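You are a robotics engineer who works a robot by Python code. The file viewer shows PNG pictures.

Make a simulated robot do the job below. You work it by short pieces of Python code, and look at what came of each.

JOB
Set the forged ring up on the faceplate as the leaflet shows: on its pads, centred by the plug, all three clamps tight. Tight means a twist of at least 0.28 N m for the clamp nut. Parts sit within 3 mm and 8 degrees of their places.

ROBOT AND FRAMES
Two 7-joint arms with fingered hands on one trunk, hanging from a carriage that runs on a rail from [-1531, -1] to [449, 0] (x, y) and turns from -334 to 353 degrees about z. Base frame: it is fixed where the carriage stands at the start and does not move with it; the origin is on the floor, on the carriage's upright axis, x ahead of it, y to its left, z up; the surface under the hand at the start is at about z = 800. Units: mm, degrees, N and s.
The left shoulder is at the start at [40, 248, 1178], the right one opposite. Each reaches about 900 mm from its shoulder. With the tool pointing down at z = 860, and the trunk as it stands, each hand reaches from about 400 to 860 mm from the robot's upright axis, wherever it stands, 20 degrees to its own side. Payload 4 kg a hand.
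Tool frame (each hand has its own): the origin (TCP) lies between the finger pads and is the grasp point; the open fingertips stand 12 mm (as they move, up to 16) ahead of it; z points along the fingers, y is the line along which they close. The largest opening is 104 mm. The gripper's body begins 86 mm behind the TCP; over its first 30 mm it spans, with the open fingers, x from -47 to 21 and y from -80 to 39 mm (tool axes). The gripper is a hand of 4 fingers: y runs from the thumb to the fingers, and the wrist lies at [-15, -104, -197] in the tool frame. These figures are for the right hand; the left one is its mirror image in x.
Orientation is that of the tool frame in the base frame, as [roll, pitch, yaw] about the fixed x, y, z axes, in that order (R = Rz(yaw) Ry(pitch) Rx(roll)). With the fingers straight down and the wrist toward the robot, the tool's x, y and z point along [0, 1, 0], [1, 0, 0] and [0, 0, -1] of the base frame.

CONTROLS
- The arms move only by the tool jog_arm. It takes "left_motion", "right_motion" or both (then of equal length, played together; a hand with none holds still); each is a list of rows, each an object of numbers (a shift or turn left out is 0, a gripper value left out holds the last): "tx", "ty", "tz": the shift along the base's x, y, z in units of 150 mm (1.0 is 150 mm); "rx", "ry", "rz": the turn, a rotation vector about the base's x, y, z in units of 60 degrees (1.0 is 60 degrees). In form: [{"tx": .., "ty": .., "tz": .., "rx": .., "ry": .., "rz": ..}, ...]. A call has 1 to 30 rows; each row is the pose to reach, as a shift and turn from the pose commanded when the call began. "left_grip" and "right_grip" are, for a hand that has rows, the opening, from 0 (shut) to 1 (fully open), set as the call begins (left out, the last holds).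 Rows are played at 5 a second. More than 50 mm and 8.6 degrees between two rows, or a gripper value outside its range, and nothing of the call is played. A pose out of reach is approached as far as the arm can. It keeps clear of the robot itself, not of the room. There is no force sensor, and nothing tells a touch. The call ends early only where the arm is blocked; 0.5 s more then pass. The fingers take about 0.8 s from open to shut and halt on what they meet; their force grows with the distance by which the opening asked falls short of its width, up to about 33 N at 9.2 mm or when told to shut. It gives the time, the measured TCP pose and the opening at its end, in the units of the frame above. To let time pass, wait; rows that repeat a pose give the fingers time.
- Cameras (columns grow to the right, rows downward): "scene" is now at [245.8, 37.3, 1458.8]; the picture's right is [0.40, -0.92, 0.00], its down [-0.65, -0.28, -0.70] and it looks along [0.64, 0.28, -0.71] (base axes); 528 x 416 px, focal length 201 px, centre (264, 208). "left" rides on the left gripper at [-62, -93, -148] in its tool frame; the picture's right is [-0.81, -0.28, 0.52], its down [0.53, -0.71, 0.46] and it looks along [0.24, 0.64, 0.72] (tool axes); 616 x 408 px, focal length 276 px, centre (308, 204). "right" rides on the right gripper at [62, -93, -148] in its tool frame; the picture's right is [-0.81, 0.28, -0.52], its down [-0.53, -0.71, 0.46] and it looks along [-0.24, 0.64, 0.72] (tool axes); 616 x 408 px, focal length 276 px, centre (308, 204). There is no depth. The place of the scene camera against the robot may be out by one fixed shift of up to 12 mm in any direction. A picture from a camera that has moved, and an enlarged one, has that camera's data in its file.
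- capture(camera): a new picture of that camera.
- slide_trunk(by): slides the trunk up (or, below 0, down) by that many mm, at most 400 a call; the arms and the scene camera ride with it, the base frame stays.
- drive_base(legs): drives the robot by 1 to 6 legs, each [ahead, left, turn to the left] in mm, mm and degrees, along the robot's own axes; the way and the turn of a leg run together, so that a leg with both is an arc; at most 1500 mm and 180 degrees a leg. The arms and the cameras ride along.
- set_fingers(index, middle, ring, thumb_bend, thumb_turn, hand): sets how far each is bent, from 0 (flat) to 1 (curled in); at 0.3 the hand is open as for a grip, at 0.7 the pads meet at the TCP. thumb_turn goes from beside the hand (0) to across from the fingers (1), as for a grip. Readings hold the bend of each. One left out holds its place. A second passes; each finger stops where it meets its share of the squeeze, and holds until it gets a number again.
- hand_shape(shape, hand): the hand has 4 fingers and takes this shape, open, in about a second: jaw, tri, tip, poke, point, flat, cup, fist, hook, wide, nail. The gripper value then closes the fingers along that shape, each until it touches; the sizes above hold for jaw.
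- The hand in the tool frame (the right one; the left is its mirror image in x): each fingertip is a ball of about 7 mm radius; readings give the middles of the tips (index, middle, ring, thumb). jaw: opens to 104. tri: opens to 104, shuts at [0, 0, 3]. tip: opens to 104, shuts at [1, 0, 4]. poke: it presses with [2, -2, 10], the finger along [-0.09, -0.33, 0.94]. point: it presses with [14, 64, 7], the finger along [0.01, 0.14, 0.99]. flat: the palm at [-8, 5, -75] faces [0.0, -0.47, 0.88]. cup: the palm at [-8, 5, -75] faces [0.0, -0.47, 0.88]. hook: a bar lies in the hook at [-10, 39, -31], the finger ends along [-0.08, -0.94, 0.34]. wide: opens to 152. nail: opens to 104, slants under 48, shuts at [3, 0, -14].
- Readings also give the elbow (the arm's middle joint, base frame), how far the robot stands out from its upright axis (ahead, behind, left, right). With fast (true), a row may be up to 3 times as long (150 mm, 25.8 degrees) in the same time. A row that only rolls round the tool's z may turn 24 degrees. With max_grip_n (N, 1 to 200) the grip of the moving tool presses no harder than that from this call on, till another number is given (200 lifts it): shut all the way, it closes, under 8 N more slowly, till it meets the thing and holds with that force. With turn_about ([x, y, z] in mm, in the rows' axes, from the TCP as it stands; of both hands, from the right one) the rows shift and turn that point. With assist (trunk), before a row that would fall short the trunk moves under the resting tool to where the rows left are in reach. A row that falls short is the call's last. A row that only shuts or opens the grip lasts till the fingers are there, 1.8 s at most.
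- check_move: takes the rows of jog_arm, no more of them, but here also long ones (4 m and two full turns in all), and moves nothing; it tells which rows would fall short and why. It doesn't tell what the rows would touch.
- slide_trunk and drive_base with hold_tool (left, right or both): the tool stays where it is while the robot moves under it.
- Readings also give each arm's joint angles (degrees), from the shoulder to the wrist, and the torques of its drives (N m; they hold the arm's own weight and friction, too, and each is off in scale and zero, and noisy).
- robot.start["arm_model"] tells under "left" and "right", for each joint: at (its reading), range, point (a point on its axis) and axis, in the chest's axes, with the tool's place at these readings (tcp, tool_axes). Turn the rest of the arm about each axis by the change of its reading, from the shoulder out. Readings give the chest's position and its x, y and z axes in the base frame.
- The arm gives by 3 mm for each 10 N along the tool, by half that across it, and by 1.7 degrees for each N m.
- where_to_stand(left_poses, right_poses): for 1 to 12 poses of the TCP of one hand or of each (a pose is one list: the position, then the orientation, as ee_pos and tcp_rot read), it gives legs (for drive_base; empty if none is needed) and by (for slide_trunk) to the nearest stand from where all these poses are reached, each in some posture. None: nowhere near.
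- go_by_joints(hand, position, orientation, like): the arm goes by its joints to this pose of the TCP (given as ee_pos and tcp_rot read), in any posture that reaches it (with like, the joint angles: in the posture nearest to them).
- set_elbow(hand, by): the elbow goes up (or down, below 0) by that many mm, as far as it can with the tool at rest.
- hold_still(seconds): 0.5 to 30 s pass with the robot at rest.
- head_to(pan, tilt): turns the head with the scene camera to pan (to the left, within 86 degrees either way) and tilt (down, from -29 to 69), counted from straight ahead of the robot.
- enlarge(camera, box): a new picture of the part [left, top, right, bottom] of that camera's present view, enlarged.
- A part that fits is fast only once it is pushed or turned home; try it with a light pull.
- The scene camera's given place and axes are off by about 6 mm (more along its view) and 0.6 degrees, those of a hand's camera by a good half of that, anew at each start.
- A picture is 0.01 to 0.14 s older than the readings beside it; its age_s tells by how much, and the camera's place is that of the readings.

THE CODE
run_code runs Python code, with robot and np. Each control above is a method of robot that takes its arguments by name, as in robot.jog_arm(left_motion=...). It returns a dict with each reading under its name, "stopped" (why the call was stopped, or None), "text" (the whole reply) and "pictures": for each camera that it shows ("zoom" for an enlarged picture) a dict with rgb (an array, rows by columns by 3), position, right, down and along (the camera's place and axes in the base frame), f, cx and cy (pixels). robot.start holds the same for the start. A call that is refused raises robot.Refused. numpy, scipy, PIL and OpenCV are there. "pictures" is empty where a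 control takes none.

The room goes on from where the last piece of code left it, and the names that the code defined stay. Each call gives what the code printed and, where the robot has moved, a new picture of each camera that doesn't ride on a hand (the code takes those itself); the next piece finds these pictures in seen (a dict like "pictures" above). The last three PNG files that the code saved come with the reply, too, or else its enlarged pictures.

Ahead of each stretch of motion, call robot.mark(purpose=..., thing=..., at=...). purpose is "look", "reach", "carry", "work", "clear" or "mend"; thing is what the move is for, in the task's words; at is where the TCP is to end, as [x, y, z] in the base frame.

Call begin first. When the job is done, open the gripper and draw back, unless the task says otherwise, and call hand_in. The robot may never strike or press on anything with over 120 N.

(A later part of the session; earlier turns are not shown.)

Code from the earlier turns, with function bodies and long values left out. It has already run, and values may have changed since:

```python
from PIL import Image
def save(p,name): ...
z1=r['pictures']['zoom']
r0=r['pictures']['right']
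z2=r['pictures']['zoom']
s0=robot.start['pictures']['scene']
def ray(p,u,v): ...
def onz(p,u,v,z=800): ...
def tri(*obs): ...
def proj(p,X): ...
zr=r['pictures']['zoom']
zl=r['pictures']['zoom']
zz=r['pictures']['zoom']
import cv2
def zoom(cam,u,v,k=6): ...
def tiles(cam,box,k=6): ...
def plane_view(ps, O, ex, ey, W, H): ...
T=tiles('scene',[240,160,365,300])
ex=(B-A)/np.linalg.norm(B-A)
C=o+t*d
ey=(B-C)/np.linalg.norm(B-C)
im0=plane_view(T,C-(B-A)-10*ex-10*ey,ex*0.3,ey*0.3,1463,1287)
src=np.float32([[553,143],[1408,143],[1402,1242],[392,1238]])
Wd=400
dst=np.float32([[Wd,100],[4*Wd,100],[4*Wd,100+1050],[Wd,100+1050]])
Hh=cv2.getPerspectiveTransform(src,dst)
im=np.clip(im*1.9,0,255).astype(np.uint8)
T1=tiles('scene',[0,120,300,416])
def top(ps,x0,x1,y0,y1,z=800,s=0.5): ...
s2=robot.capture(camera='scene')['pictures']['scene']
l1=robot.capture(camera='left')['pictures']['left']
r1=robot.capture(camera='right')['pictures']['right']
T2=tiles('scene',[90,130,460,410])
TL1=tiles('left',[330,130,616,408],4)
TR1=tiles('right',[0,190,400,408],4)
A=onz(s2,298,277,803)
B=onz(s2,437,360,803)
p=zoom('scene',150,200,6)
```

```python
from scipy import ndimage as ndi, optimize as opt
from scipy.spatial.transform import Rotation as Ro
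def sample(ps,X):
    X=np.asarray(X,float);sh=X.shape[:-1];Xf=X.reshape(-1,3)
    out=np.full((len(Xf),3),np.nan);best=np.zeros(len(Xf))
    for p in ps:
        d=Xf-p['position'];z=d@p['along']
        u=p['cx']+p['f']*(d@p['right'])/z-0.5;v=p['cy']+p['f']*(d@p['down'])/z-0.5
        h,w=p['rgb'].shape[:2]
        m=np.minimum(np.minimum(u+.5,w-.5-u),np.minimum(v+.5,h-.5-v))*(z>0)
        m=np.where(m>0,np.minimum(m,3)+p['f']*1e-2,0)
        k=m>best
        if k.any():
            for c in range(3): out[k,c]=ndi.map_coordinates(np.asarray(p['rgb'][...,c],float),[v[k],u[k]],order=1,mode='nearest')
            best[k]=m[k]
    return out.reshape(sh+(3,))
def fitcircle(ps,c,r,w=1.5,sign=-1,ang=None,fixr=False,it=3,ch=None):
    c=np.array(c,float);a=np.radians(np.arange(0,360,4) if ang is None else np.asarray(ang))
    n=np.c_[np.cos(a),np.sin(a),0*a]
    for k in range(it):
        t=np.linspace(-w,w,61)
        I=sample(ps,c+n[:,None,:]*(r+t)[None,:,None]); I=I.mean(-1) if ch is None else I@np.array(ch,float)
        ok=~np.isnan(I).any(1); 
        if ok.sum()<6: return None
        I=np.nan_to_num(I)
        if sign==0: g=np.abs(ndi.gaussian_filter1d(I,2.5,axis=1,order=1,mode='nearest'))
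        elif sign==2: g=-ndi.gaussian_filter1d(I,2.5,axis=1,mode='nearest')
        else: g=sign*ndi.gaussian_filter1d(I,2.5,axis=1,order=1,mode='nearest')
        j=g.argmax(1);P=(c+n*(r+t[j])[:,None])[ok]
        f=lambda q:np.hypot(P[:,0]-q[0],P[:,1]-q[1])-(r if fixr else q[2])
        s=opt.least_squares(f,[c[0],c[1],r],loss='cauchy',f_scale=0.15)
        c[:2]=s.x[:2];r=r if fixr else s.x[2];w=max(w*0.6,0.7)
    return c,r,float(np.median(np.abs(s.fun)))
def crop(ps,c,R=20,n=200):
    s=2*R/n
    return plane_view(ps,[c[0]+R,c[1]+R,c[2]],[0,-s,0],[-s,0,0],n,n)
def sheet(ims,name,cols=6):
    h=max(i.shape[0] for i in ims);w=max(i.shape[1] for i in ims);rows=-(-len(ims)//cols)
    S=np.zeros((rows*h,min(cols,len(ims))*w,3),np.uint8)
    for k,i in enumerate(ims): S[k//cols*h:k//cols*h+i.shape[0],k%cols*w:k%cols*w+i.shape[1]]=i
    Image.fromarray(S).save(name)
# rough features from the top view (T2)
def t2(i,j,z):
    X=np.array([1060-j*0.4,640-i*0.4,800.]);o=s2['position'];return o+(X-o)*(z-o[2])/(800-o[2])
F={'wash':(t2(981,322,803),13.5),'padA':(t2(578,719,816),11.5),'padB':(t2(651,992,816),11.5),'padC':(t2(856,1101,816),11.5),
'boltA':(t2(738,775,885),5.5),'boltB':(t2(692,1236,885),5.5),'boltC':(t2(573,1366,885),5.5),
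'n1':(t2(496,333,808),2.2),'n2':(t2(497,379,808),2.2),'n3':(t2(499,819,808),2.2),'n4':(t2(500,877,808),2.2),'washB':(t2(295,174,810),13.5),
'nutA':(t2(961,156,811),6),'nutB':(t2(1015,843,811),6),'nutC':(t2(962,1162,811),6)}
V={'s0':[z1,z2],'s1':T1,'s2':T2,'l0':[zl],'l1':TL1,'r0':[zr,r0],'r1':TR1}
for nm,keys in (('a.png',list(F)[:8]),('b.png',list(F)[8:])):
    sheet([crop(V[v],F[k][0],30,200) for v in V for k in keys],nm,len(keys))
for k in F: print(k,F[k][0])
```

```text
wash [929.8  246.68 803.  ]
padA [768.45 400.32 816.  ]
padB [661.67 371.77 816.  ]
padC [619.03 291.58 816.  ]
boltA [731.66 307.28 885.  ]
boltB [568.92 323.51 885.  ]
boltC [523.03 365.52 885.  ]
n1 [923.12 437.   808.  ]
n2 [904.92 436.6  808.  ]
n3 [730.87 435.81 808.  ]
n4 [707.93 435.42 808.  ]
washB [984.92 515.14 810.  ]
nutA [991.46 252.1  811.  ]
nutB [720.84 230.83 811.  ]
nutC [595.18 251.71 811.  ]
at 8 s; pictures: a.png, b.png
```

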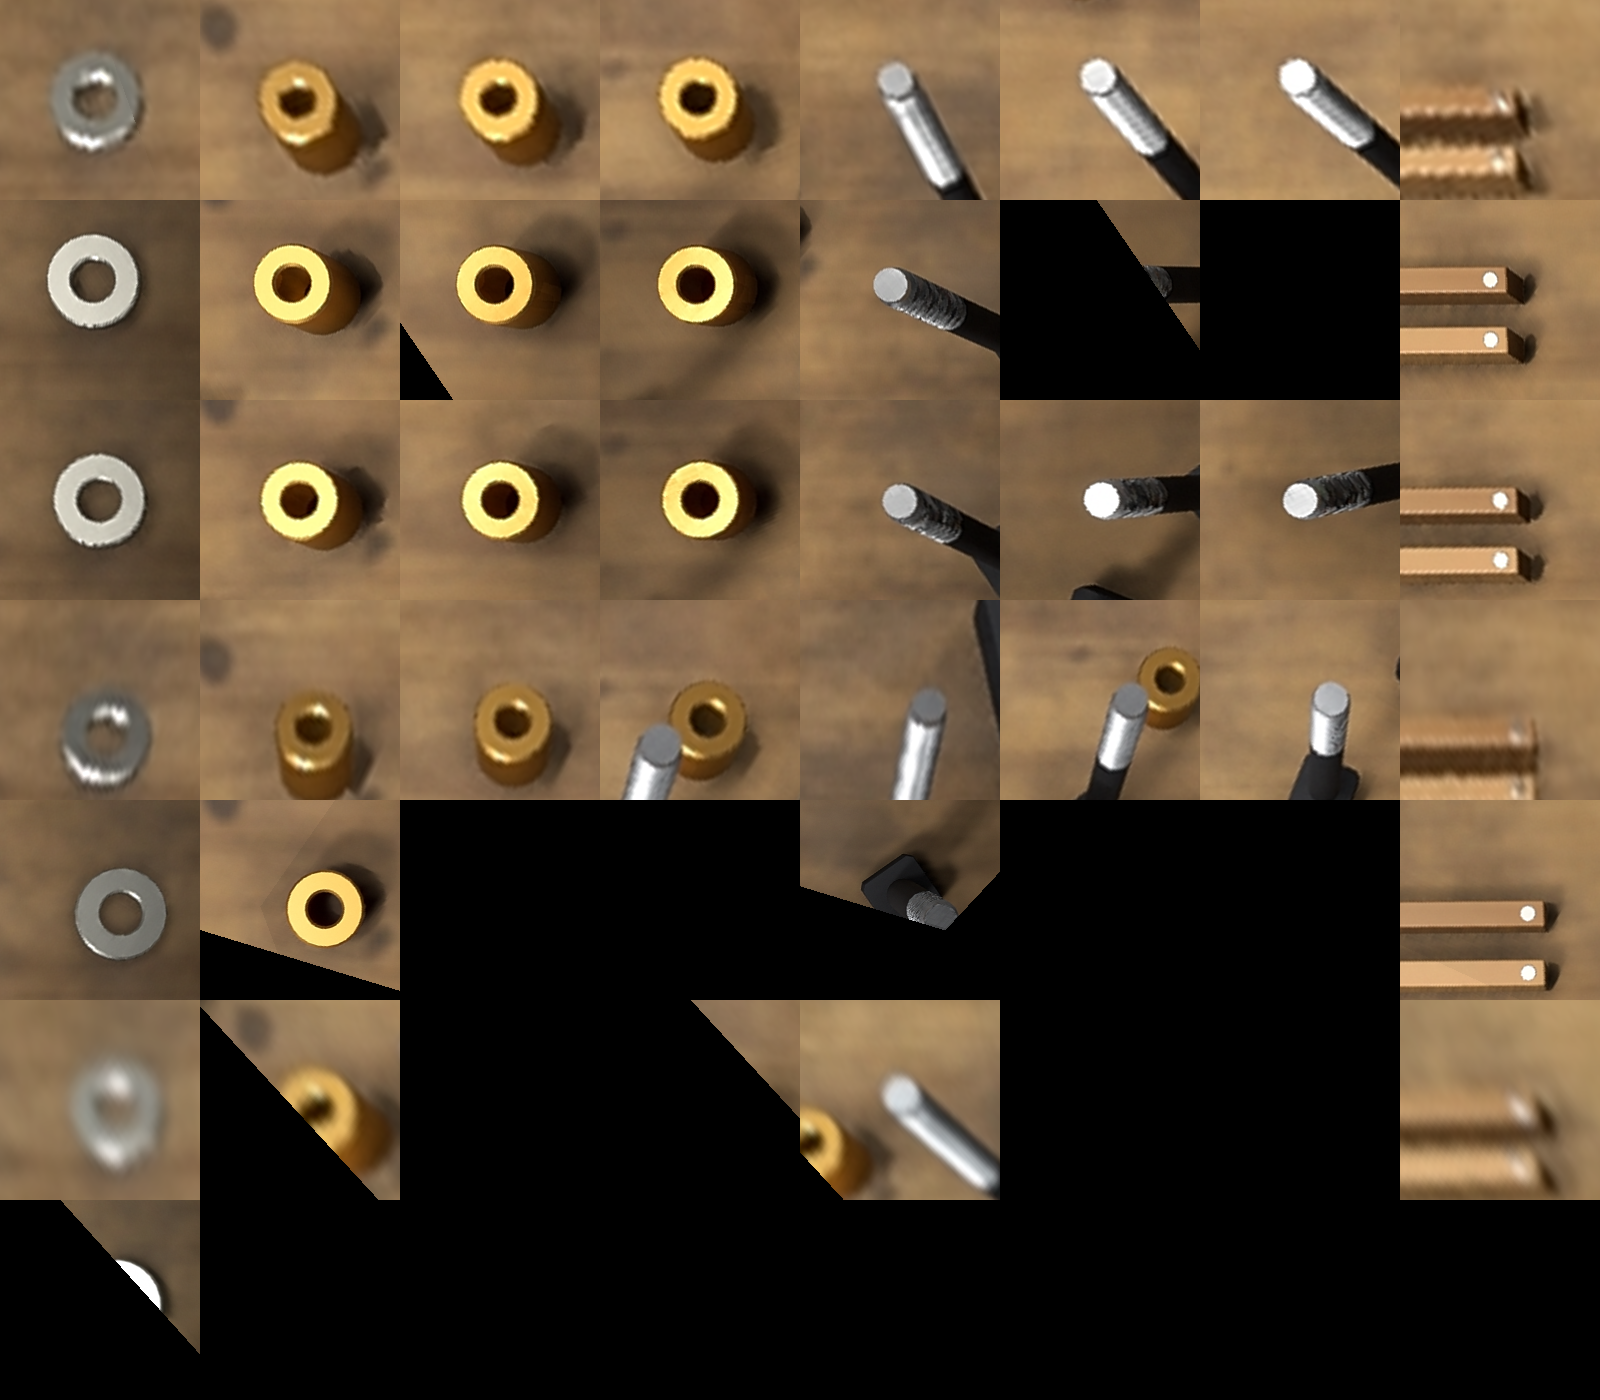

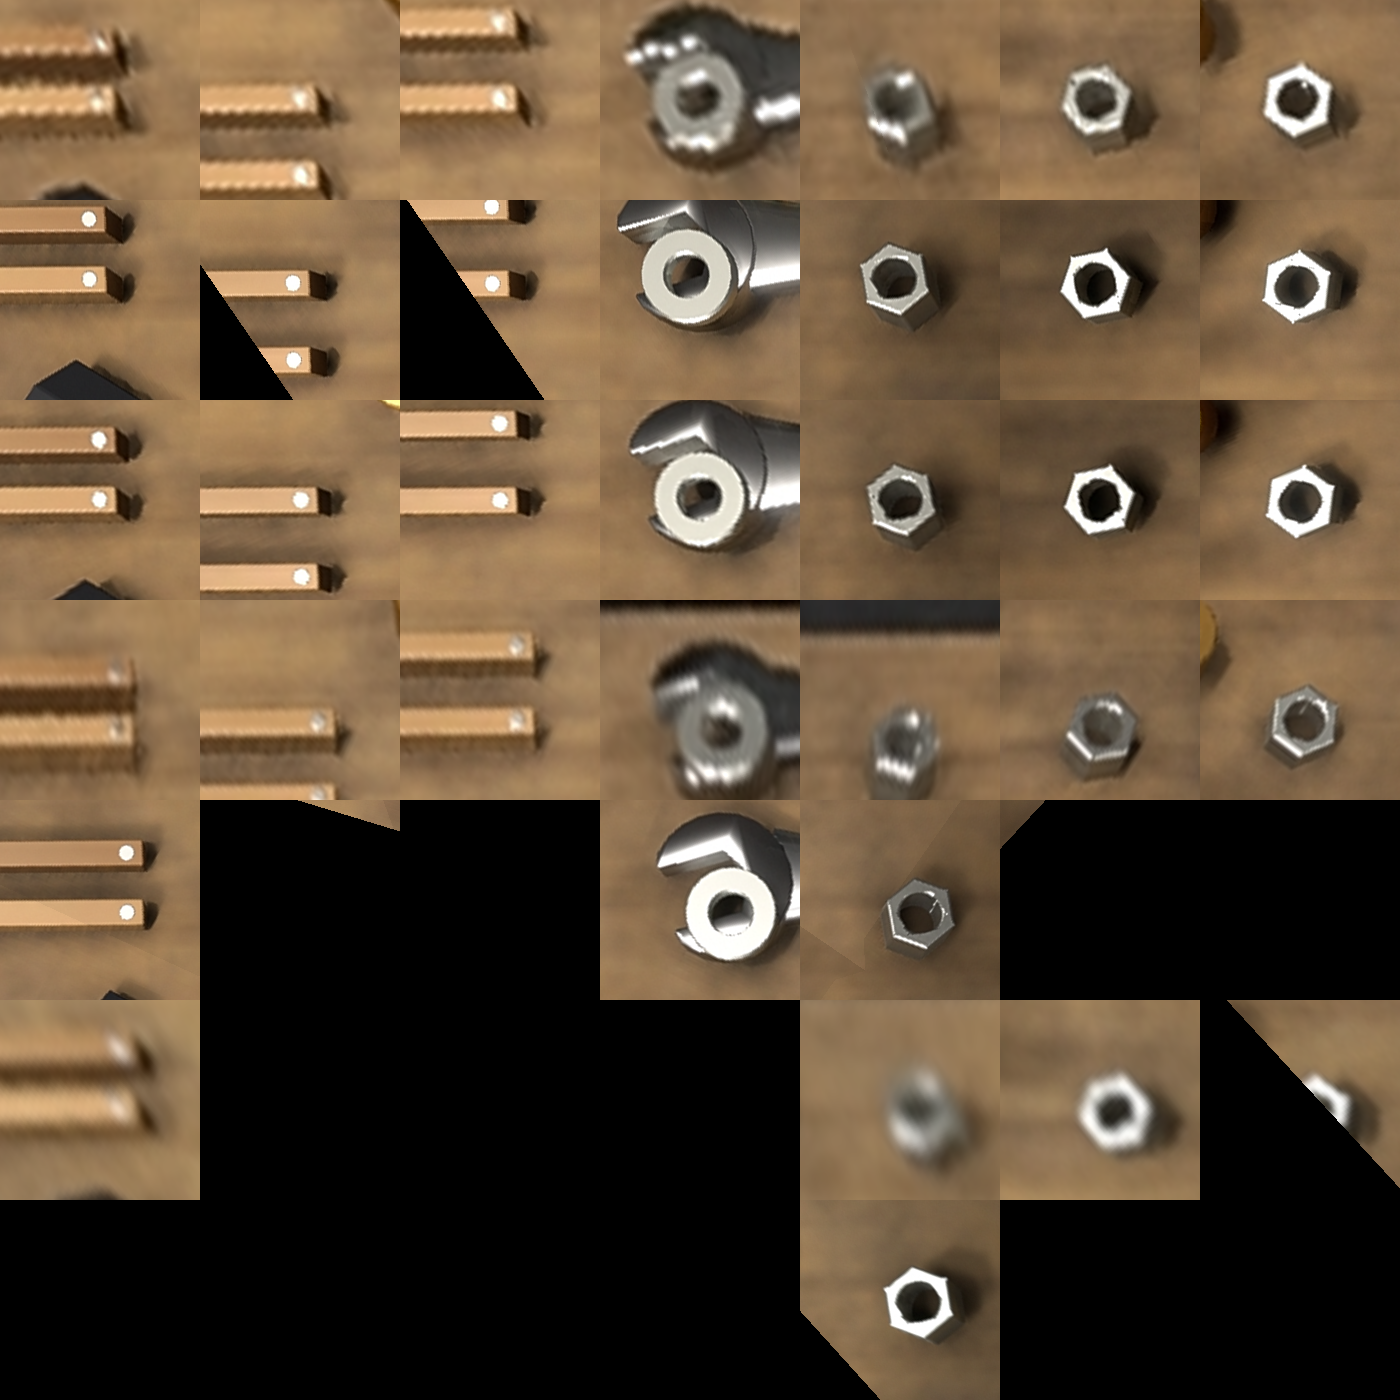

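```python
def cp(k,i,j,R=30,n=200):
    c=F[k][0];s=2*R/n;return np.array([c[0]+R-j*s,c[1]+R-i*s,c[2]])
man={'s0':dict(wash=(96,98),padA=(96,98),padB=(99,97),padC=(97,96),boltA=(95,78),boltB=(98,76),boltC=(97,75),n3=(101,98),n4=(100,99),nutB=(96,99),nutC=(98,100),washB=(97,96)),
's1':dict(wash=(93,81),padA=(91,82),padB=(93,84),padC=(95,84),boltA=(90,85),n1=(90,79),n2=(89,79),n3=(92,83),n4=(92,83),washB=(86,74),nutA=(92,77),nutB=(95,84),nutC=(96,86)),
's2':{k:(100,100) for k in F},
'l0':dict(wash=(105,133),padA=(113,127),padB=(113,121),padC=(108,118),boltA=(128,106),boltB=(129,101),boltC=(130,99),n3=(118,121),n4=(117,120),nutB=(104,126),nutC=(105,120),washB=(122,131)),
'l1':dict(wash=(120,113),padA=(124,108),n1=(127,113),n2=(126,112),washB=(130,112),nutA=(121,111)),
'r0':dict(wash=(115,108),boltA=(100,94),nutB=(116,112)),
'r1':dict(nutA=(118,101))}
OBS=[] # (view,feature,point on ray)
for v in man:
    for k,(i,j) in man[v].items():
        c=cp(k,i,j)
        if v in('s1','s2','l1','r1'):
            if k.startswith('nut'): f=fitcircle(V[v],c,6.6,1.2,+1)
            elif k.startswith('pad'): f=fitcircle(V[v],c,11.2,1.2,-1)
            else: f=fitcircle(V[v],c,F[k][1],1.2,-1)
            print(v,k,f[0]-c,round(f[1],2),round(f[2],2)); c=f[0]
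        OBS.append((v,k,c))
Image.fromarray(np.vstack([np.hstack([crop(V[v],[835,45,835],170,560) for v in vs]) for vs in (('s0','s1','s2'),('r0','r1','l0'))])).save('a.png')
```

```text
s1 wash [0.53 0.25 0.  ] 13.46 0.07
s1 padA [-0.14 -0.1   0.  ] 11.26 0.05
s1 padB [ 0.09 -0.28  0.  ] 11.24 0.05
s1 padC [-0.01 -0.14  0.  ] 11.26 0.05
s1 boltA [0.18 0.02 0.  ] 5.08 0.05
s1 n1 [-0.1  0.1  0. ] 2.14 0.07
s1 n2 [0.08 0.07 0.  ] 2.11 0.07
s1 n3 [ 0.13 -0.17  0.  ] 2.22 0.08
s1 n4 [-0.06  0.06  0.  ] 2.19 0.07
s1 washB [-0.05  0.06  0.  ] 13.45 0.1
s1 nutA [-0.61 -0.72  0.  ] 6.56 0.15
s1 nutB [-0.    0.16  0.  ] 6.53 0.18
s1 nutC [-0.11 -0.    0.  ] 6.44 0.19
s2 wash [0.23 0.43 0.  ] 13.41 0.09
s2 padA [0.12 0.36 0.  ] 11.27 0.1
s2 padB [0.11 0.07 0.  ] 11.24 0.07
s2 padC [0.18 0.02 0.  ] 11.24 0.07
s2 boltA [-0.26  0.2   0.  ] 5.08 0.07
s2 boltB [ 0.15 -0.32  0.  ] 5.17 0.06
s2 boltC [0.   0.07 0.  ] 5.09 0.05
s2 n1 [-0.03  0.09  0.  ] 2.19 0.15
s2 n2 [0.29 0.31 0.  ] 2.13 0.11
s2 n3 [ 0.18 -0.13  0.  ] 2.25 0.08
s2 n4 [0.04 0.1  0.  ] 2.24 0.06
s2 washB [0.95 0.34 0.  ] 13.35 0.15
s2 nutA [0.12 0.07 0.  ] 6.57 0.21
s2 nutB [0.02 0.52 0.  ] 6.52 0.14
s2 nutC [-0.43  0.04  0.  ] 6.42 0.16
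l1 wash [-0.17 -0.06  0.  ] 13.58 0.11
l1 padA [-0.19 -0.07  0.  ] 11.1 0.03
l1 n1 [-0.   -0.08  0.  ] 2.15 0.04
l1 n2 [ 0.05 -0.16  0.  ] 2.11 0.05
l1 washB [ 0.03 -0.06  0.  ] 13.3 0.07
l1 nutA [-0.66  0.31  0.  ] 6.39 0.18
r1 nutA [-0.4   0.05  0.  ] 6.56 0.16
at 8 s; pictures: a.png
```

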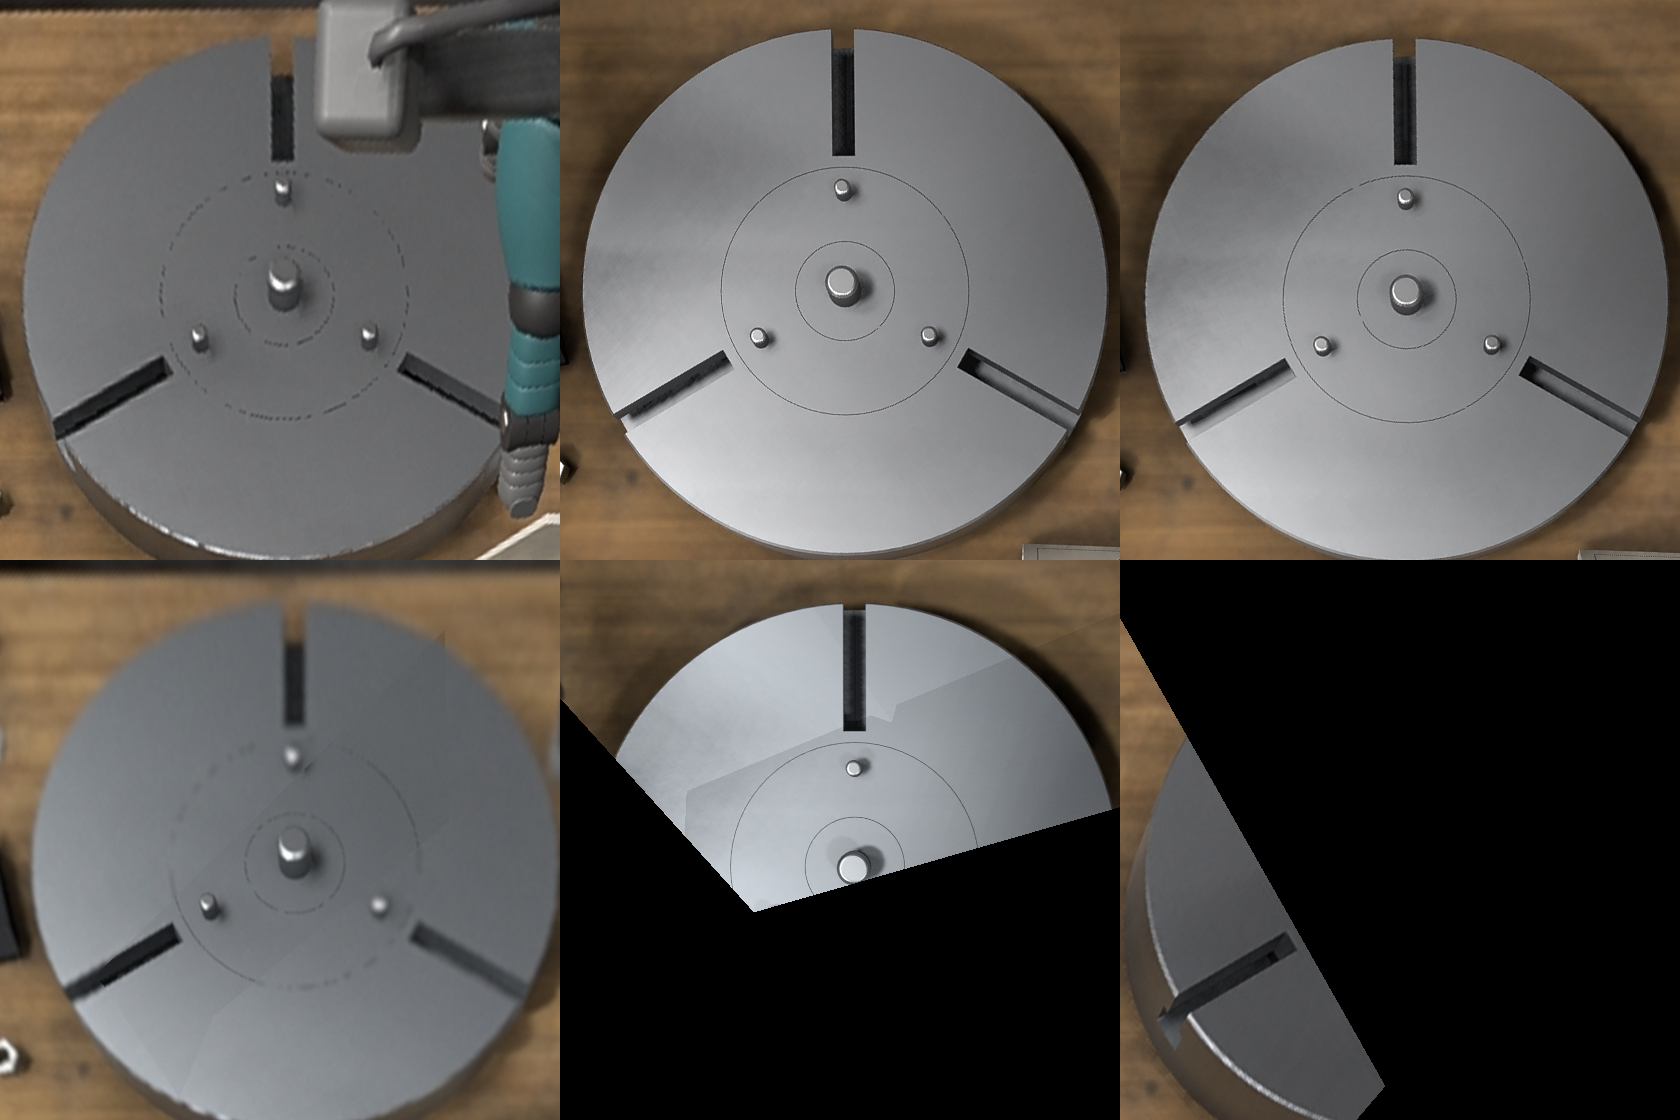

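```python
def pp(i,j): 
    s=340/560; return np.array([835+170-(j%560)*s,45+170-(i%560)*s,835.])
pm={'s0':dict(pc=(284,294),e0=(283,161),e1=(169,364),e2=(402,362)),
's1':dict(pc=(845,291),e0=(844,155),e1=(729,360),e2=(963,357)),
's2':dict(pc=(1406,299),e0=(1405,164),e1=(1290,368),e2=(1524,365)),
'r0':dict(pc=(295,863),e0=(294,725),e1=(177,932),e2=(413,932)),
'r1':dict(pc=(855,866),e0=(854,730)),
'l0':dict(e1=(1291,941))}
for v in pm:
    for k,(i,j) in pm[v].items():
        c=pp(i,j)
        if k=='pc' and v in('s1','s2','r1'):
            f=fitcircle(V[v],c,75,1.5,2);print(v,f[0]-c,f[1:]);c=f[0]
        OBS.append((v,k,c))
def Rcam(p): 
    R=np.c_[p['right'],p['down'],p['along']];u,_,vt=np.linalg.svd(R);return u@vt
VC={v:{'s':'scene','l':'left','r':'right'}[v[0]] for v in V}
SIG={v:(0.5 if v in('s0','l0','r0') else 0.2) for v in V}
CAL={c:np.zeros(6) for c in('scene','left','right')};SH=np.zeros(3);VD={};PT={}
def campose(p,cam,cal=None,sh=None,vd=None):
    cal=CAL[cam] if cal is None else cal; sh=SH if sh is None else sh
    R=Rcam(p);o=np.array(p['position'])+R@cal[:3]+(sh if cam=='scene' else 0);R=R@Ro.from_rotvec(np.radians(cal[3:])).as_matrix()
    if vd is not None: o=o+vd[:3];R=Ro.from_rotvec(np.radians(vd[3:])).as_matrix()@R
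    return o,R
PRI=[] # extra priors: f(PT)->residuals
def BA(verbose=True,sv=(0.5,0.1)):
    global SH
    vs=sorted({o[0] for o in OBS});ks=sorted({o[1] for o in OBS});cams=['scene','left','right']
    P0={}
    for v,k,c in OBS: P0.setdefault(k,PT.get(k,c))
    D={v:[(ks.index(k),Rcam(V[v][0]).T@(c-V[v][0]['position'])) for vv,k,c in OBS if vv==v] for v in vs}
    D={v:(np.array([a for a,b in D[v]]),np.array([b/np.linalg.norm(b) for a,b in D[v]])) for v in vs}
    x0=np.r_[np.concatenate([CAL[c] for c in cams]),SH,np.concatenate([VD.get(v,np.zeros(6)) for v in vs]),np.concatenate([P0[k] for k in ks])]
    n=21+6*len(vs)
    def res(x,det=False):
        P=x[n:].reshape(-1,3);out=[];dd={}
        for i,v in enumerate(vs):
            ci=cams.index(VC[v]);o,R=campose(V[v][0],VC[v],x[6*ci:6*ci+6],x[18:21],x[21+6*i:27+6*i])
            idx,d=D[v];d=d@R.T;q=P[idx]-o;e=q-(q*d).sum(1)[:,None]*d;dd[v]={ks[a]:round(float(np.linalg.norm(b)),2) for a,b in zip(idx,e)}
            out.append((e/SIG[v]).ravel());out.append(x[21+6*i:27+6*i]/np.repeat(sv,3))
        if det: return dd
        out+= [x[:6]/[4,4,6,.5,.5,.5],x[6:12]/[2,2,3,.3,.3,.3],x[12:18]/[2,2,3,.3,.3,.3],x[18:21]/6]
        Pd=dict(zip(ks,P));out+=[np.atleast_1d(f(Pd)) for f in PRI]
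        out.append(((P-x0[n:].reshape(-1,3))/200).ravel())
        return np.concatenate(out)
    s=opt.least_squares(res,x0,loss='soft_l1',f_scale=2)
    x=s.x
    for i,c in enumerate(cams): CAL[c]=x[6*i:6*i+6]
    SH=x[18:21]
    for i,v in enumerate(vs): VD[v]=x[21+6*i:27+6*i]
    sd=np.sqrt(np.diag(np.linalg.inv(s.jac.T@s.jac)))
    for i,k in enumerate(ks):
        PT[k]=x[n+3*i:n+3*i+3]
        if verbose: print(k,PT[k],sd[n+3*i:n+3*i+3])
    print(CAL,SH,'sd',sd[:21])
    if verbose:
        for v,d in res(x,True).items(): print(v,VD[v],'max',max(d.items(),key=lambda a:a[1]),'mean',round(np.mean(list(d.values())),2))
def same(keys,s=0.1): return lambda P:np.array([P[k][2]-P[keys[0]][2] for k in keys[1:]])/s
PRI=[same(['pc','e0','e1','e2']),same(['padA','padB','padC']),same(['boltA','boltB','boltC']),same(['nutA','nutB','nutC']),same(['n1','n2','n3','n4']),lambda P:(P['wash'][2]-803)/3]
BA()
```

```text
s1 [0.28 0.32 0.  ] (np.float64(75.20626504484504), 0.07144002463800092)
s2 [ 0.1 -0.1  0. ] (np.float64(74.90009285103285), 0.11826104663268922)
r1 [-0.17  0.38  0.  ] (np.float64(75.41020180005039), 0.02510991377057792)
boltA [726.87 298.26 893.28] [2.04 1.8  1.78]
boltB [567.16 314.36 893.26] [1.98 1.79 1.78]
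boltC [522.26 356.12 893.28] [1.99 1.82 1.78]
e0 [901.45  35.72 835.49] [2.18 1.89 1.85]
e1 [777.85 106.07 835.49] [2.06 1.83 1.85]
e2 [778.78 -35.6  835.48] [2.1  1.86 1.85]
n1 [921.99 430.71 807.3 ] [2.25 2.07 1.88]
n2 [904.03 430.62 807.31] [2.23 2.05 1.89]
n3 [729.73 429.89 807.31] [2.09 1.96 1.89]
n4 [706.67 429.86 807.3 ] [2.08 1.95 1.89]
nutA [990.48 245.95 808.84] [2.29 2.   1.83]
nutB [718.52 226.41 808.84] [2.03 1.83 1.83]
nutC [592.45 247.57 808.84] [1.98 1.82 1.83]
padA [767.16 395.29 814.59] [2.1  1.93 1.84]
padB [660.19 366.85 814.59] [2.03 1.88 1.85]
padC [617.14 287.01 814.59] [1.99 1.81 1.85]
pc [819.4   35.63 835.49] [2.11 1.85 1.85]
wash [927.91 240.95 802.06] [2.21 1.96 1.86]
washB [984.85 508.25 810.1 ] [2.37 2.26 2.  ]
{'scene': array([ 1.65,  1.13, -1.24,  0.23,  0.31,  0.28]), 'left': array([-1.68, -1.17, -2.55,  0.22, -0.05,  0.17]), 'right': array([-0.46,  0.71,  2.75, -0.05, -0.06,  0.02])} [-6.71 -1.01 -2.6 ] sd [0.89 1.38 2.61 0.08 0.1  0.12 1.72 1.65 2.06 0.13 0.14 0.13 1.61 1.66 2.12 0.15 0.16 0.13 2.15 1.93 2.84]
l0 [-0.07 -0.2   0.31 -0.08 -0.01 -0.02] max ('e1', 0.54) mean 0.27
l1 [ 0.11  0.22 -0.17  0.09 -0.   -0.01] max ('wash', 0.15) mean 0.07
r0 [ 0.1   0.04  0.04  0.03 -0.04 -0.03] max ('e0', 0.82) mean 0.55
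r1 [-0.1  -0.06 -0.12 -0.03  0.05  0.03] max ('pc', 0.12) mean 0.09
s0 [-0.01 -0.04 -0.13 -0.01  0.01 -0.01] max ('pc', 0.63) mean 0.29
s1 [-0.04 -0.04  0.02 -0.01 -0.04 -0.01] max ('e1', 0.25) mean 0.08
s2 [ 0.01  0.08  0.09 -0.02 -0.    0.  ] max ('wash', 0.13) mean 0.06
at 8 s; pictures: none, as the robot has not moved
```

```python
def cor(p,cam,vd=None):
    o,R=campose(p,cam,vd=vd);q=dict(p);q.update(position=o,right=R[:,0],down=R[:,1],along=R[:,2]);return q
def CV(v): return [cor(p,VC[v],VD.get(v)) for p in V[v]]
PC=PT['pc'].copy()
def rad(a): a=np.radians(a);return np.array([np.cos(a),np.sin(a),0.])
def tan_(a): return rad(a+90)
Z=np.array([0,0,1.])
def vview(ps,c,ex,R=25,n=400,Rz=None):
    s=2*R/n;Rz=R if Rz is None else Rz
    return plane_view(ps,np.array(c)-R*np.array(ex)+Rz*Z,np.array(ex)*s,-Z*s,n,int(2*Rz/s))
def gam(im,g=0.55): return (255*(im/255.)**g).astype(np.uint8)
def grid(im,step):
    im=im.copy();h,w=im.shape[:2]
    for k in range(-20,21):
        x=int(round(w/2+k*step));y=int(round(h/2+k*step))
        if 0<=x<w: im[::4,x]=(255,0,0) if k==0 else (0,255,255)
        if 0<=y<h: im[y,::4]=(255,0,0) if k==0 else (0,255,255)
    return im
c=PC+rad(120)*160;c[2]=818
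ims=[grid(gam(vview(CV(v),c,tan_(120))),80) for v in('l0',)]
c=PC+rad(240)*160;c[2]=818
ims+=[grid(gam(vview(CV('r0'),c,tan_(240))),80)]
for k in('boltA','boltB','boltC'):
    for v in('l0','s2'):
        c=PT[k].copy();c[2]=807;ims.append(grid(gam(crop(CV(v),c,25,400),0.45),80))
sheet(ims,'a.png',4)
```

```text
at 8 s; pictures: a.png
```

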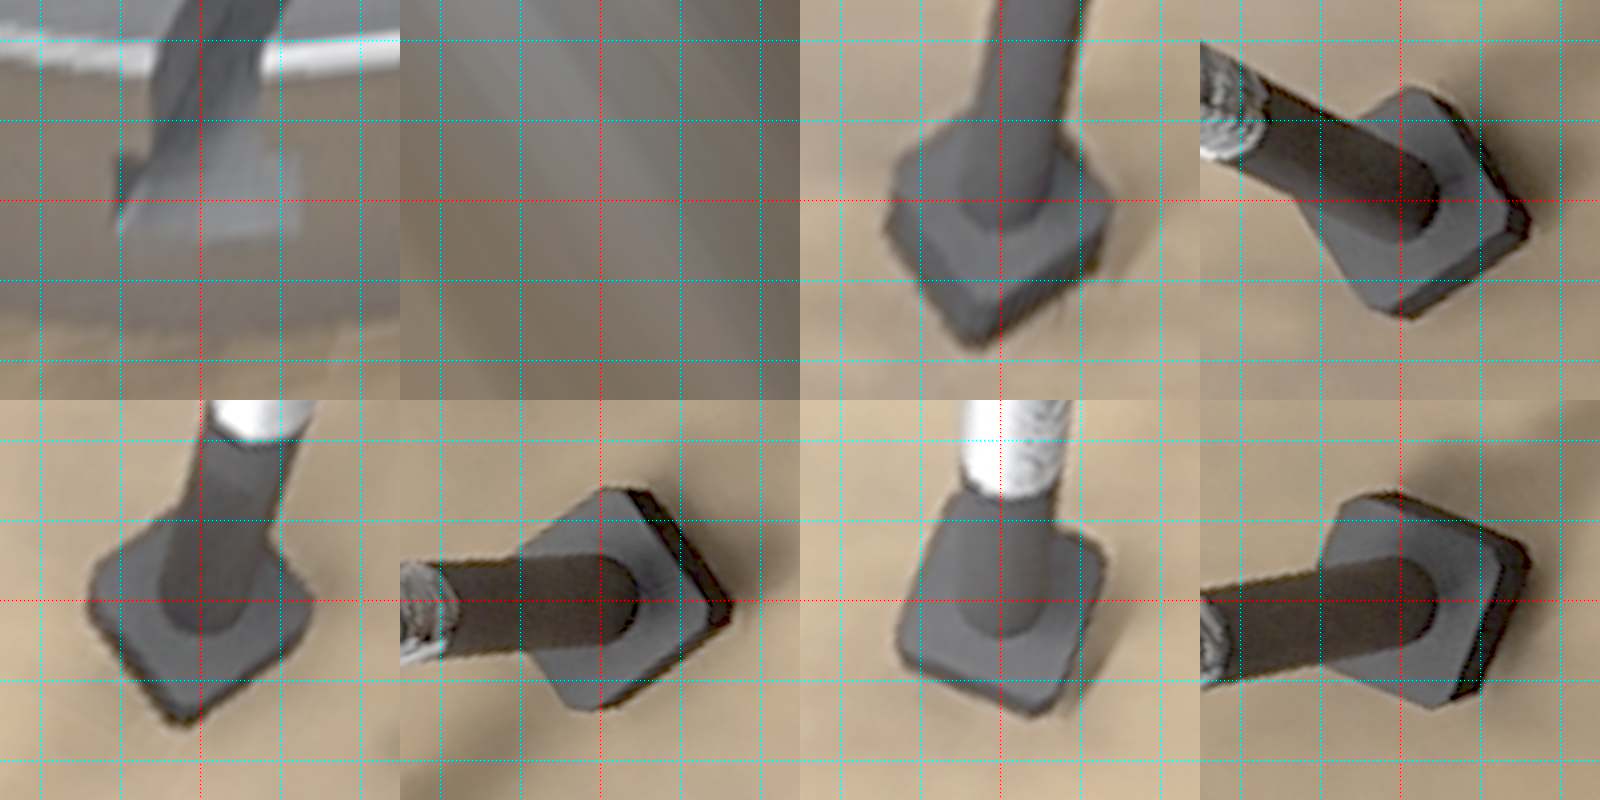

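```python
def projN(p,X):
    d=np.asarray(X,float)-p['position'];z=d@p['along']
    return np.stack([p['cx']+p['f']*(d@p['right'])/z,p['cy']+p['f']*(d@p['down'])/z],-1)
def edgefit(views,model,q0,w=(2,1.2,0.7),prior=None,sig=0.12,minG=0.0,polar=0,verbose=True):
    # model(q,campos)-> (P,Tn,N) points, tangents, outward dirs ; fits 3D edges to picture gradients
    q=np.array(q0,float)
    for ww in w:
        data=[]
        for ps in views:
            o=ps[0]['position'];P,Tn,N,use=model(q,o)
            d=P-o;d/=np.linalg.norm(d,axis=1)[:,None];n=np.cross(Tn,d);n/=np.linalg.norm(n,axis=1)[:,None]+1e-9
            n*=np.sign((n*N).sum(1)+1e-9)[:,None]
            t=np.linspace(-ww,ww,41);st=t[1]-t[0]
            I=np.mean([sample(ps,P[:,None]+n[:,None]*t[None,:,None]+Tn[:,None]*k) for k in(-.3,0,.3)],0)
            ok=~np.isnan(I).any((1,2))&use;I=np.sqrt(np.nan_to_num(I))
            G=ndi.gaussian_filter1d(I,max(0.12/st,1),axis=1,order=1,mode='nearest')/st
            g=np.linalg.norm(G,axis=2) if polar==0 else polar*G.sum(2)
            j=g.argmax(1);ok&=(j>0)&(j<40)&(g.max(1)>minG)
            Q=P+n*t[j][:,None];dd=Q-o;dd/=np.linalg.norm(dd,axis=1)[:,None]
            m=np.cross(Tn,dd);m/=np.linalg.norm(m,axis=1)[:,None]+1e-9
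            data.append((o,ok,Q,m))
        def res(x):
            r=[(((model(x,o)[0]-Q)*m).sum(1)/sig)[ok] for o,ok,Q,m in data]
            if prior is not None: r.append(3*(x-np.array(q0))/np.array(prior))
            return np.concatenate(r)
        s=opt.least_squares(res,q,loss='cauchy',f_scale=1.5);q=s.x
    if verbose: print('fit',q,'n',[int(d[1].sum()) for d in data],'med',round(float(np.median(np.abs(s.fun))*sig),3))
    edgefit.data=data
    return q
def overlay(ps,model,q,c,R=25,n=400,g=0.6,pts=True):
    o=ps[0]['position'];c=np.array(c,float);d=(c-o)/np.linalg.norm(c-o)
    ex=np.cross(d,Z) if abs(d[2])<0.999 else np.array([0,-1.,0]);ex/=np.linalg.norm(ex);ey=np.cross(d,ex);s=2*R/n
    im=gam(plane_view(ps,c-R*ex-R*ey,ex*s,ey*s,n,n),g).copy()
    if model is not None:
        P,_,_,use=model(q,o);P=P[use];P=o+(P-o)*(((c-o)@d)/((P-o)@d))[:,None]
        for x in P:
            i,j=int(round(((x-c)@ex+R)/s)),int(round(((x-c)@ey+R)/s))
            if 0<i<n-1 and 0<j<n-1: im[j-1:j+1,i-1:i+1]=(0,255,0)
    return im
def segdist(o,P,a,b):
    # distance between the sight lines o->P and segment a-b (only in front of P)
    ts=np.linspace(0,1,40)[:,None];S=a+(b-a)*ts;d=P-o;L=np.linalg.norm(d,axis=1);d=d/L[:,None]
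    w=S[None]-o;al=(w*d[:,None]).sum(2);e=np.linalg.norm(w-al[...,None]*d[:,None],axis=2)
    return e.min(1)
def prism_sil(poly,z0,z1,R,t,o,ns=12,trim=0.08,both=False):
    P=[];Tn=[];N=[]
    for a,b in poly:
        a=np.r_[a,0.];b=np.r_[b,0.];tt=(b-a)/np.linalg.norm(b-a);nn=np.cross(tt,Z)
        face=(R@nn)@(o-(t+R@((a+b)/2+Z*z0)))>0
        for zz in ([z0 if face else z1] if not both else [z1]):
            for u in np.linspace(trim,1-trim,ns):
                P.append(t+R@(a+(b-a)*u+Z*zz));Tn.append(R@tt);N.append(R@nn)
    return np.array(P),np.array(Tn),np.array(N)
def rect(a,b,c=0): return [((a,-b+c),(a,b-c)),((a-c,b),(-a+c,b)),((-a,b-c),(-a,-b+c)),((-a+c,-b),(a-c,-b))]
def Rz(a): return Ro.from_euler('z',a,degrees=True).as_matrix()
def cyl_sil(t,ax,r,h0,h1,o,ns=12):
    P=[];Tn=[];N=[]
    for h in np.linspace(h0,h1,ns):
        c=t+ax*h;v=o-c;v=v-(v@ax)*ax;L=np.linalg.norm(v);v/=L;n=np.cross(ax,v)
        for s in(1,-1):
            nn=s*n*np.sqrt(1-(r/L)**2)+v*r/L;P.append(c+nn*r);Tn.append(ax);N.append(nn)
    return np.array(P),np.array(Tn),np.array(N)
def circ(t,R,r,z,ns=36):
    a=np.linspace(0,2*np.pi,ns,endpoint=False);n=np.c_[np.cos(a),np.sin(a),0*a]@R.T;tt=np.c_[-np.sin(a),np.cos(a),0*a]@R.T
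    return t+n*r+R[:,2]*z,tt,n
def cat(*L): return tuple(np.concatenate(x) for x in zip(*L))
def boltm(q,o): # x,y,z,th,half,thick,len
    t=q[:3];R=Rz(q[3])
    P,Tn,N=prism_sil(rect(q[4],q[4],2),0,q[5],R,t,o);use=segdist(o,P,t+Z*8,t+Z*93)>7
    a=cyl_sil(t,Z,q[7],30,60,o);b=circ(t,R,5.0,q[6],18)
    return cat((P,Tn,N,use),a+(np.ones(len(a[0]),bool),),b+(np.ones(18,bool),))
BO={};ims=[]
for k,th in(('boltA',35),('boltB',38),('boltC',-19)):
    vs=[CV(v) for v in('s2','l0','s0')]
    q=edgefit(vs,boltm,[*PT[k][:2],799,th,11,8,94,6],w=(1.5,1,0.7));BO[k]=q
    ims+=[overlay(v,boltm,q,q[:3]+Z*45,45,400) for v in vs[:2]]
sheet(ims,'a.png',3)
sheet([crop(CV(v),[865,-250,828],110,440) for v in('s0','s1','s2')]+[crop(CV(v),[915,-430,828],110,440) for v in('r1','s1','s2')],'b.png',3)
```

```text
fit [726.85 298.25 800.56  34.3   10.84   7.9   92.55   5.42] n [80, 79, 80] med 0.182
fit [567.27 314.34 800.39  36.92  10.74   8.52  92.97   5.58] n [80, 79, 79] med 0.209
fit [522.19 356.01 800.8  -21.96  10.88   7.65  92.68   5.59] n [80, 81, 81] med 0.146
at 8 s; pictures: a.png, b.png
```

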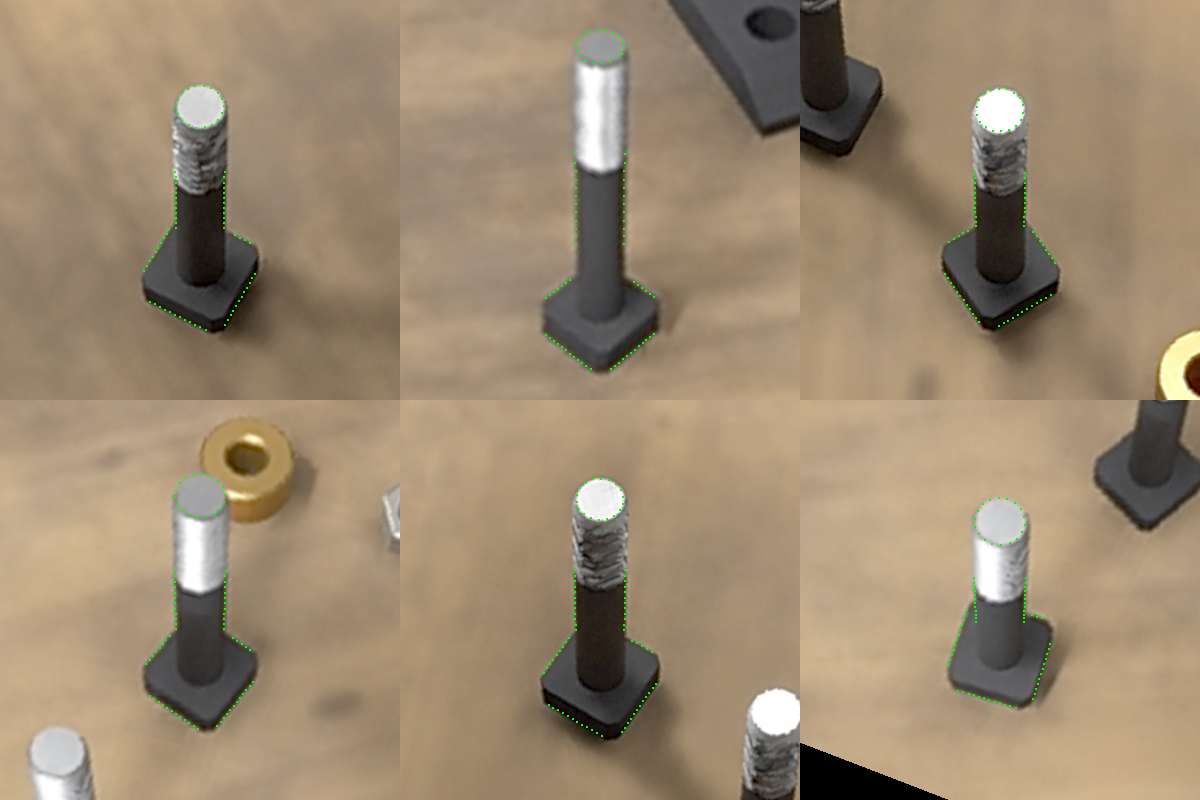

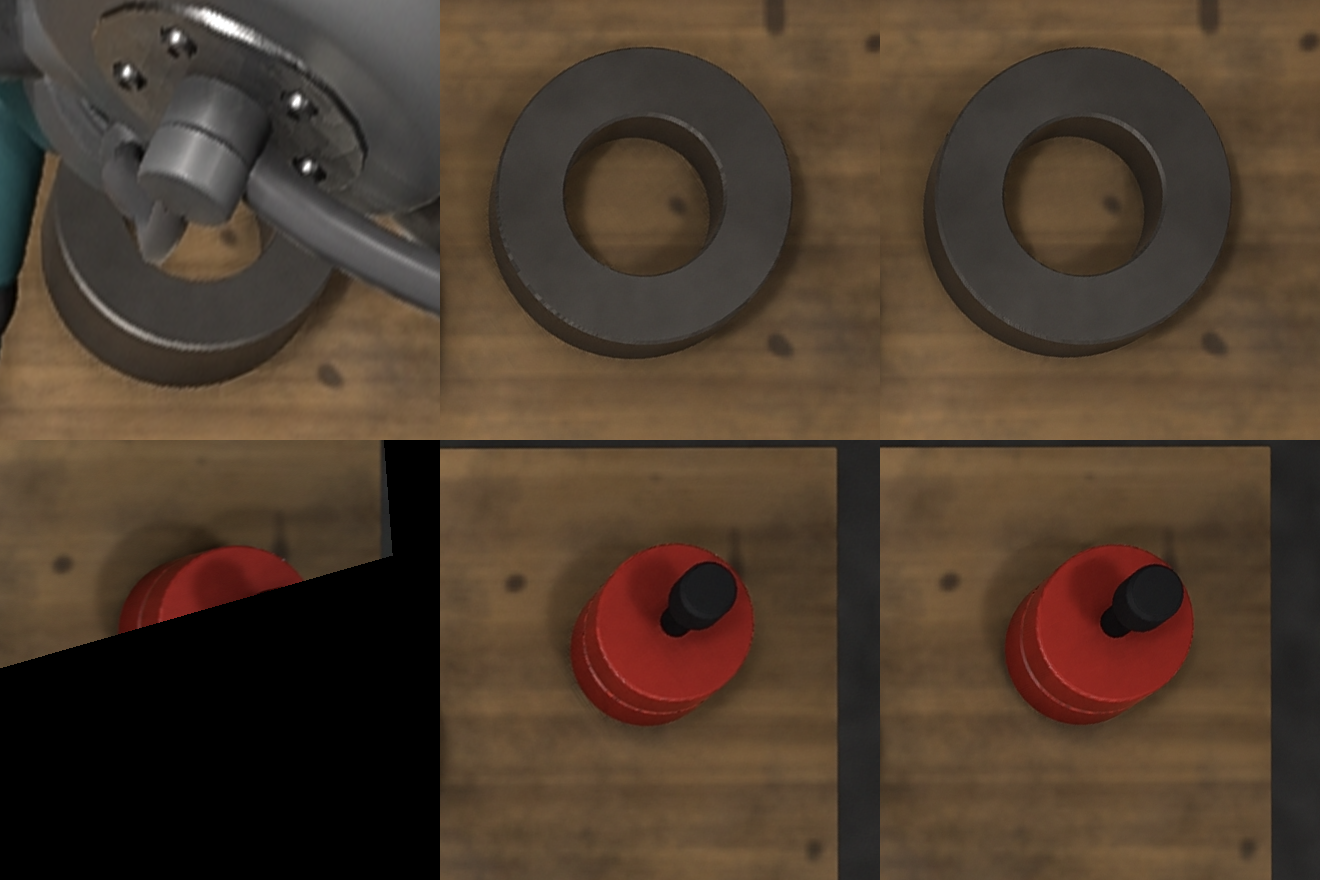

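```python
cz2=cor(z2,'scene',VD['s0']);czz=cor(zz,'scene',VD['s1']);cs2=cor(s2,'scene',VD['s2']);cs0=cor(s0,'scene',VD['s0'])
print('top corner',tri((cz2,285,293),(czz,187,397)))
print('bottom corner',tri((cz2,232,302),(czz,60,308)), onz(czz,252,55,803))
AM=robot.start['arm_model']
def FK(h,q,full=False):
    m=AM[h];R=np.eye(3);t=np.zeros(3);pts=[];axs=[]
    for a0,p,ax,a in zip(m['at'],m['point'],m['axis'],q):
        p=np.array(p);ax=np.array(ax)/np.linalg.norm(ax);pts.append(R@p+t);axs.append(R@ax)
        r=Ro.from_rotvec(ax*np.radians(a-a0)).as_matrix();t=t+R@(p-r@p);R=R@r
    P=R@np.array(m['tcp'])+t;Rt=R@np.array(m['tool_axes']).T
    return (P,Rt,np.array(pts),np.array(axs)) if full else (P,Rt)
def Rpsi(psi): return Ro.from_euler('xyz',[180,0,90+psi],degrees=True).as_matrix()
def Rof(rpy): return Ro.from_euler('xyz',rpy,degrees=True).as_matrix()
def eul(R): return Ro.from_matrix(R).as_euler('xyz',degrees=True)
LAST=r=robot.capture(camera='left');print(r.keys())
print(r['text'])
for i in range(3):
    r=robot.capture(camera='left');p=r['pictures']['left'];print(p['position'],p['along'],r.get('left_ee_pos'))
```

```text
top corner (array([ 520.37,  -65.82, 1062.36]), [0.5, 0.5])
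bottom corner (array([669.06, -72.42, 802.6 ]), [0.5, 0.5]) [ 651.33 -491.03  803.  ]
dict_keys(['stopped', 'text', 'taken', 'pictures'])
taken
[ 773.3  364.4 1315.9] [ 0.65  0.24 -0.73] None
[ 773.3  364.4 1315.9] [ 0.65  0.24 -0.73] None
[ 773.3  364.4 1315.9] [ 0.65  0.24 -0.73] None
at 8 s; pictures: none, as the robot has not moved
```

```python
# pose = [x,y,z,psi,tiltx,tilty]  (psi: heading of the tool's y; tilt: base-frame rotation vector, deg)
def Rp(p): return Ro.from_rotvec(np.radians([p[4],p[5],0])).as_matrix()@Rpsi(p[3])
def P6(p): p=np.array(p,float);return np.r_[p,np.zeros(6-len(p))]
def topose(pos,rpy,near=0):
    R=Rof(rpy);z=R[:,2];ax=np.cross([0,0,-1.],z);s=np.linalg.norm(ax);rv=ax/(s+1e-12)*np.arctan2(s,-z[2])
    y=Ro.from_rotvec(-rv).as_matrix()@R[:,1];psi=np.degrees(np.arctan2(y[1],y[0]));psi+=360*round((near-psi)/360)
    return np.r_[pos,psi,np.degrees(rv[:2])]
CMD={'left':P6([868.5,426.4,1166.5,-0.45]),'right':P6([944.5,-51,1198,-0.4])}
def path(p0,wps,v=42,w=7.8,blend=1.0,n=None):
    # wps: poses, or (pose,v) ; returns rows (poses) with rounded corners and soft start and end
    P=[P6(p0)];T=[0.]
    for x in wps:
        vv=v
        if isinstance(x,tuple): x,vv=x
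        x=P6(x);d=x-P[-1];T.append(T[-1]+max(np.linalg.norm(d[:3])/vv,np.linalg.norm(d[3:])/w,1e-3));P.append(x)
    P=np.array(P);T=np.array(T);b=2*blend
    N=int(np.ceil(T[-1]+b-1e-6)) if n is None else n
    T=T*(N-b)/T[-1] if N>b else T*N/T[-1]
    if N<=b: b=0
    out=[]
    for k in range(1,N+1):
        ts=k-np.linspace(0,b,21);out.append([np.interp(ts,T,P[:,j]).mean() for j in range(6)])
    return np.array(out)
def mkrows(p0,ps):
    R0=Rp(p0);rows=[];prev=np.zeros(3)
    for p in ps:
        rv=Ro.from_matrix(Rp(p)@R0.T).as_rotvec();a=np.linalg.norm(rv)
        if a>1e-9: rv=min([rv/a*(a+2*np.pi*k) for k in(-2,-1,0,1)],key=lambda x:np.linalg.norm(x-prev))
        prev=rv;d=(p[:3]-p0[:3])/150;e=np.degrees(rv)/60
        rows.append(dict(tx=float(d[0]),ty=float(d[1]),tz=float(d[2]),rx=float(e[0]),ry=float(e[1]),rz=float(e[2])))
    return rows
LOG=[]
def rep(r,hands=('left','right')):
    global LAST
    LAST=r
    if r['stopped']: print('STOPPED',r['stopped'])
    for h in hands:
        m=topose(r[h+'_ee_pos'],r[h+'_tcp_rot'],CMD[h][3])
        print(h,'t',r['time_s'],'pose',m,'err',m-CMD[h],'open',r[h+'_opening'],'\n   q',r[h+'_joint angles'],'elb',r[h+'_elbow'],'tq',r[h+'_joint torques'])
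def plan(L=None,R=None,**k):
    W={h:x for h,x in(('left',L),('right',R)) if x is not None}
    ps={h:(x if isinstance(x,np.ndarray) else path(CMD[h],x,**k)) for h,x in W.items()}
    N=max(len(x) for x in ps.values())
    for h in ps:
        if len(ps[h])<N: ps[h]=np.vstack([ps[h]]+[ps[h][-1:]]*(N-len(ps[h]))) if isinstance(W[h],np.ndarray) else path(CMD[h],W[h],**{**k,'n':N})
    return ps
def check(L=None,R=None,**k):
    ps=plan(L,R,**k);r=robot.check_move(**{h+'_motion':mkrows(CMD[h],ps[h][::max(1,-(-len(ps[h])//30))]) for h in ps});print({h:len(ps[h]) for h in ps},r['text']);return r
def go(L=None,R=None,lg=None,rg=None,force=None,quiet=False,extra={},**k):
    ps=plan(L,R,**k);N=len(next(iter(ps.values())))
    for i in range(0,N,30):
        a={h+'_motion':mkrows(CMD[h],ps[h][i:i+30]) for h in ps}
        if lg is not None: a['left_grip']=float(lg)
        if rg is not None: a['right_grip']=float(rg)
        if force is not None: a['max_grip_n']=force
        r=robot.jog_arm(**a,**extra)
        for h in ps: CMD[h]=ps[h][i:i+30][-1].copy()
        LOG.append(({h:CMD[h].copy() for h in CMD},{k:v for k,v in r.items() if k!='pictures'}))
        if r['stopped']: print(r['text']);rep(r,ps);raise RuntimeError('stopped')
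    if not quiet: rep(r,ps)
    else: globals()['LAST']=r
    return r
def mark(p,t,at): robot.mark(purpose=p,thing=t,at=[float(x) for x in at[:3]])
check(L=[[727,298,930,-55]],R=[[877,-262,980,80]])
check(L=[[727,298,930,-55],[727,298,850,-55],[727,298,866,-55],[730,190,866,-60],[775,112,866,-60],[775,112,930,-60],[522,356,930,0],[522,356,850,0],[522,356,930,0],[1000,36,930,-70],[1000,36,866,-70]])
```

```text
{'left': 13, 'right': 13} right hand would fall short: row 8, 9, 10, 11, 12, 13 (row 8: joint 7 at its end (1 is at the shoulder); short by 18.0 mm and 5.0 degrees; another posture of the arm reaches the last pose; with assist the robot looks for a place from which the rows are in reach)
left fingertips at the last pose, as now bent (base frame): [[754.0, 247.0, 928.0], [769.0, 256.0, 927.0], [783.0, 265.0, 931.0], [692.0, 346.0, 929.0]]
right fingertips at the last pose, as now bent (base frame): [[880.0, -204.0, 978.0], [896.0, -206.0, 977.0], [913.0, -209.0, 981.0], [865.0, -320.0, 979.0]]
{'left': 46} left hand would fall short: row 11, 12, 13, 14, 15, 16, 17, 18 (row 11: joint 4 at its end (1 is at the shoulder); short by 71.0 mm and 12.0 degrees; another posture of the arm reaches the last pose; with assist the robot looks for a place from which the rows are in reach)
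left fingertips at the last pose, as now bent (base frame): [[1013.0, -21.0, 875.0], [1029.0, -16.0, 874.0], [1046.0, -11.0, 878.0], [979.0, 91.0, 876.0]]
at 8 s; pictures: scene
```

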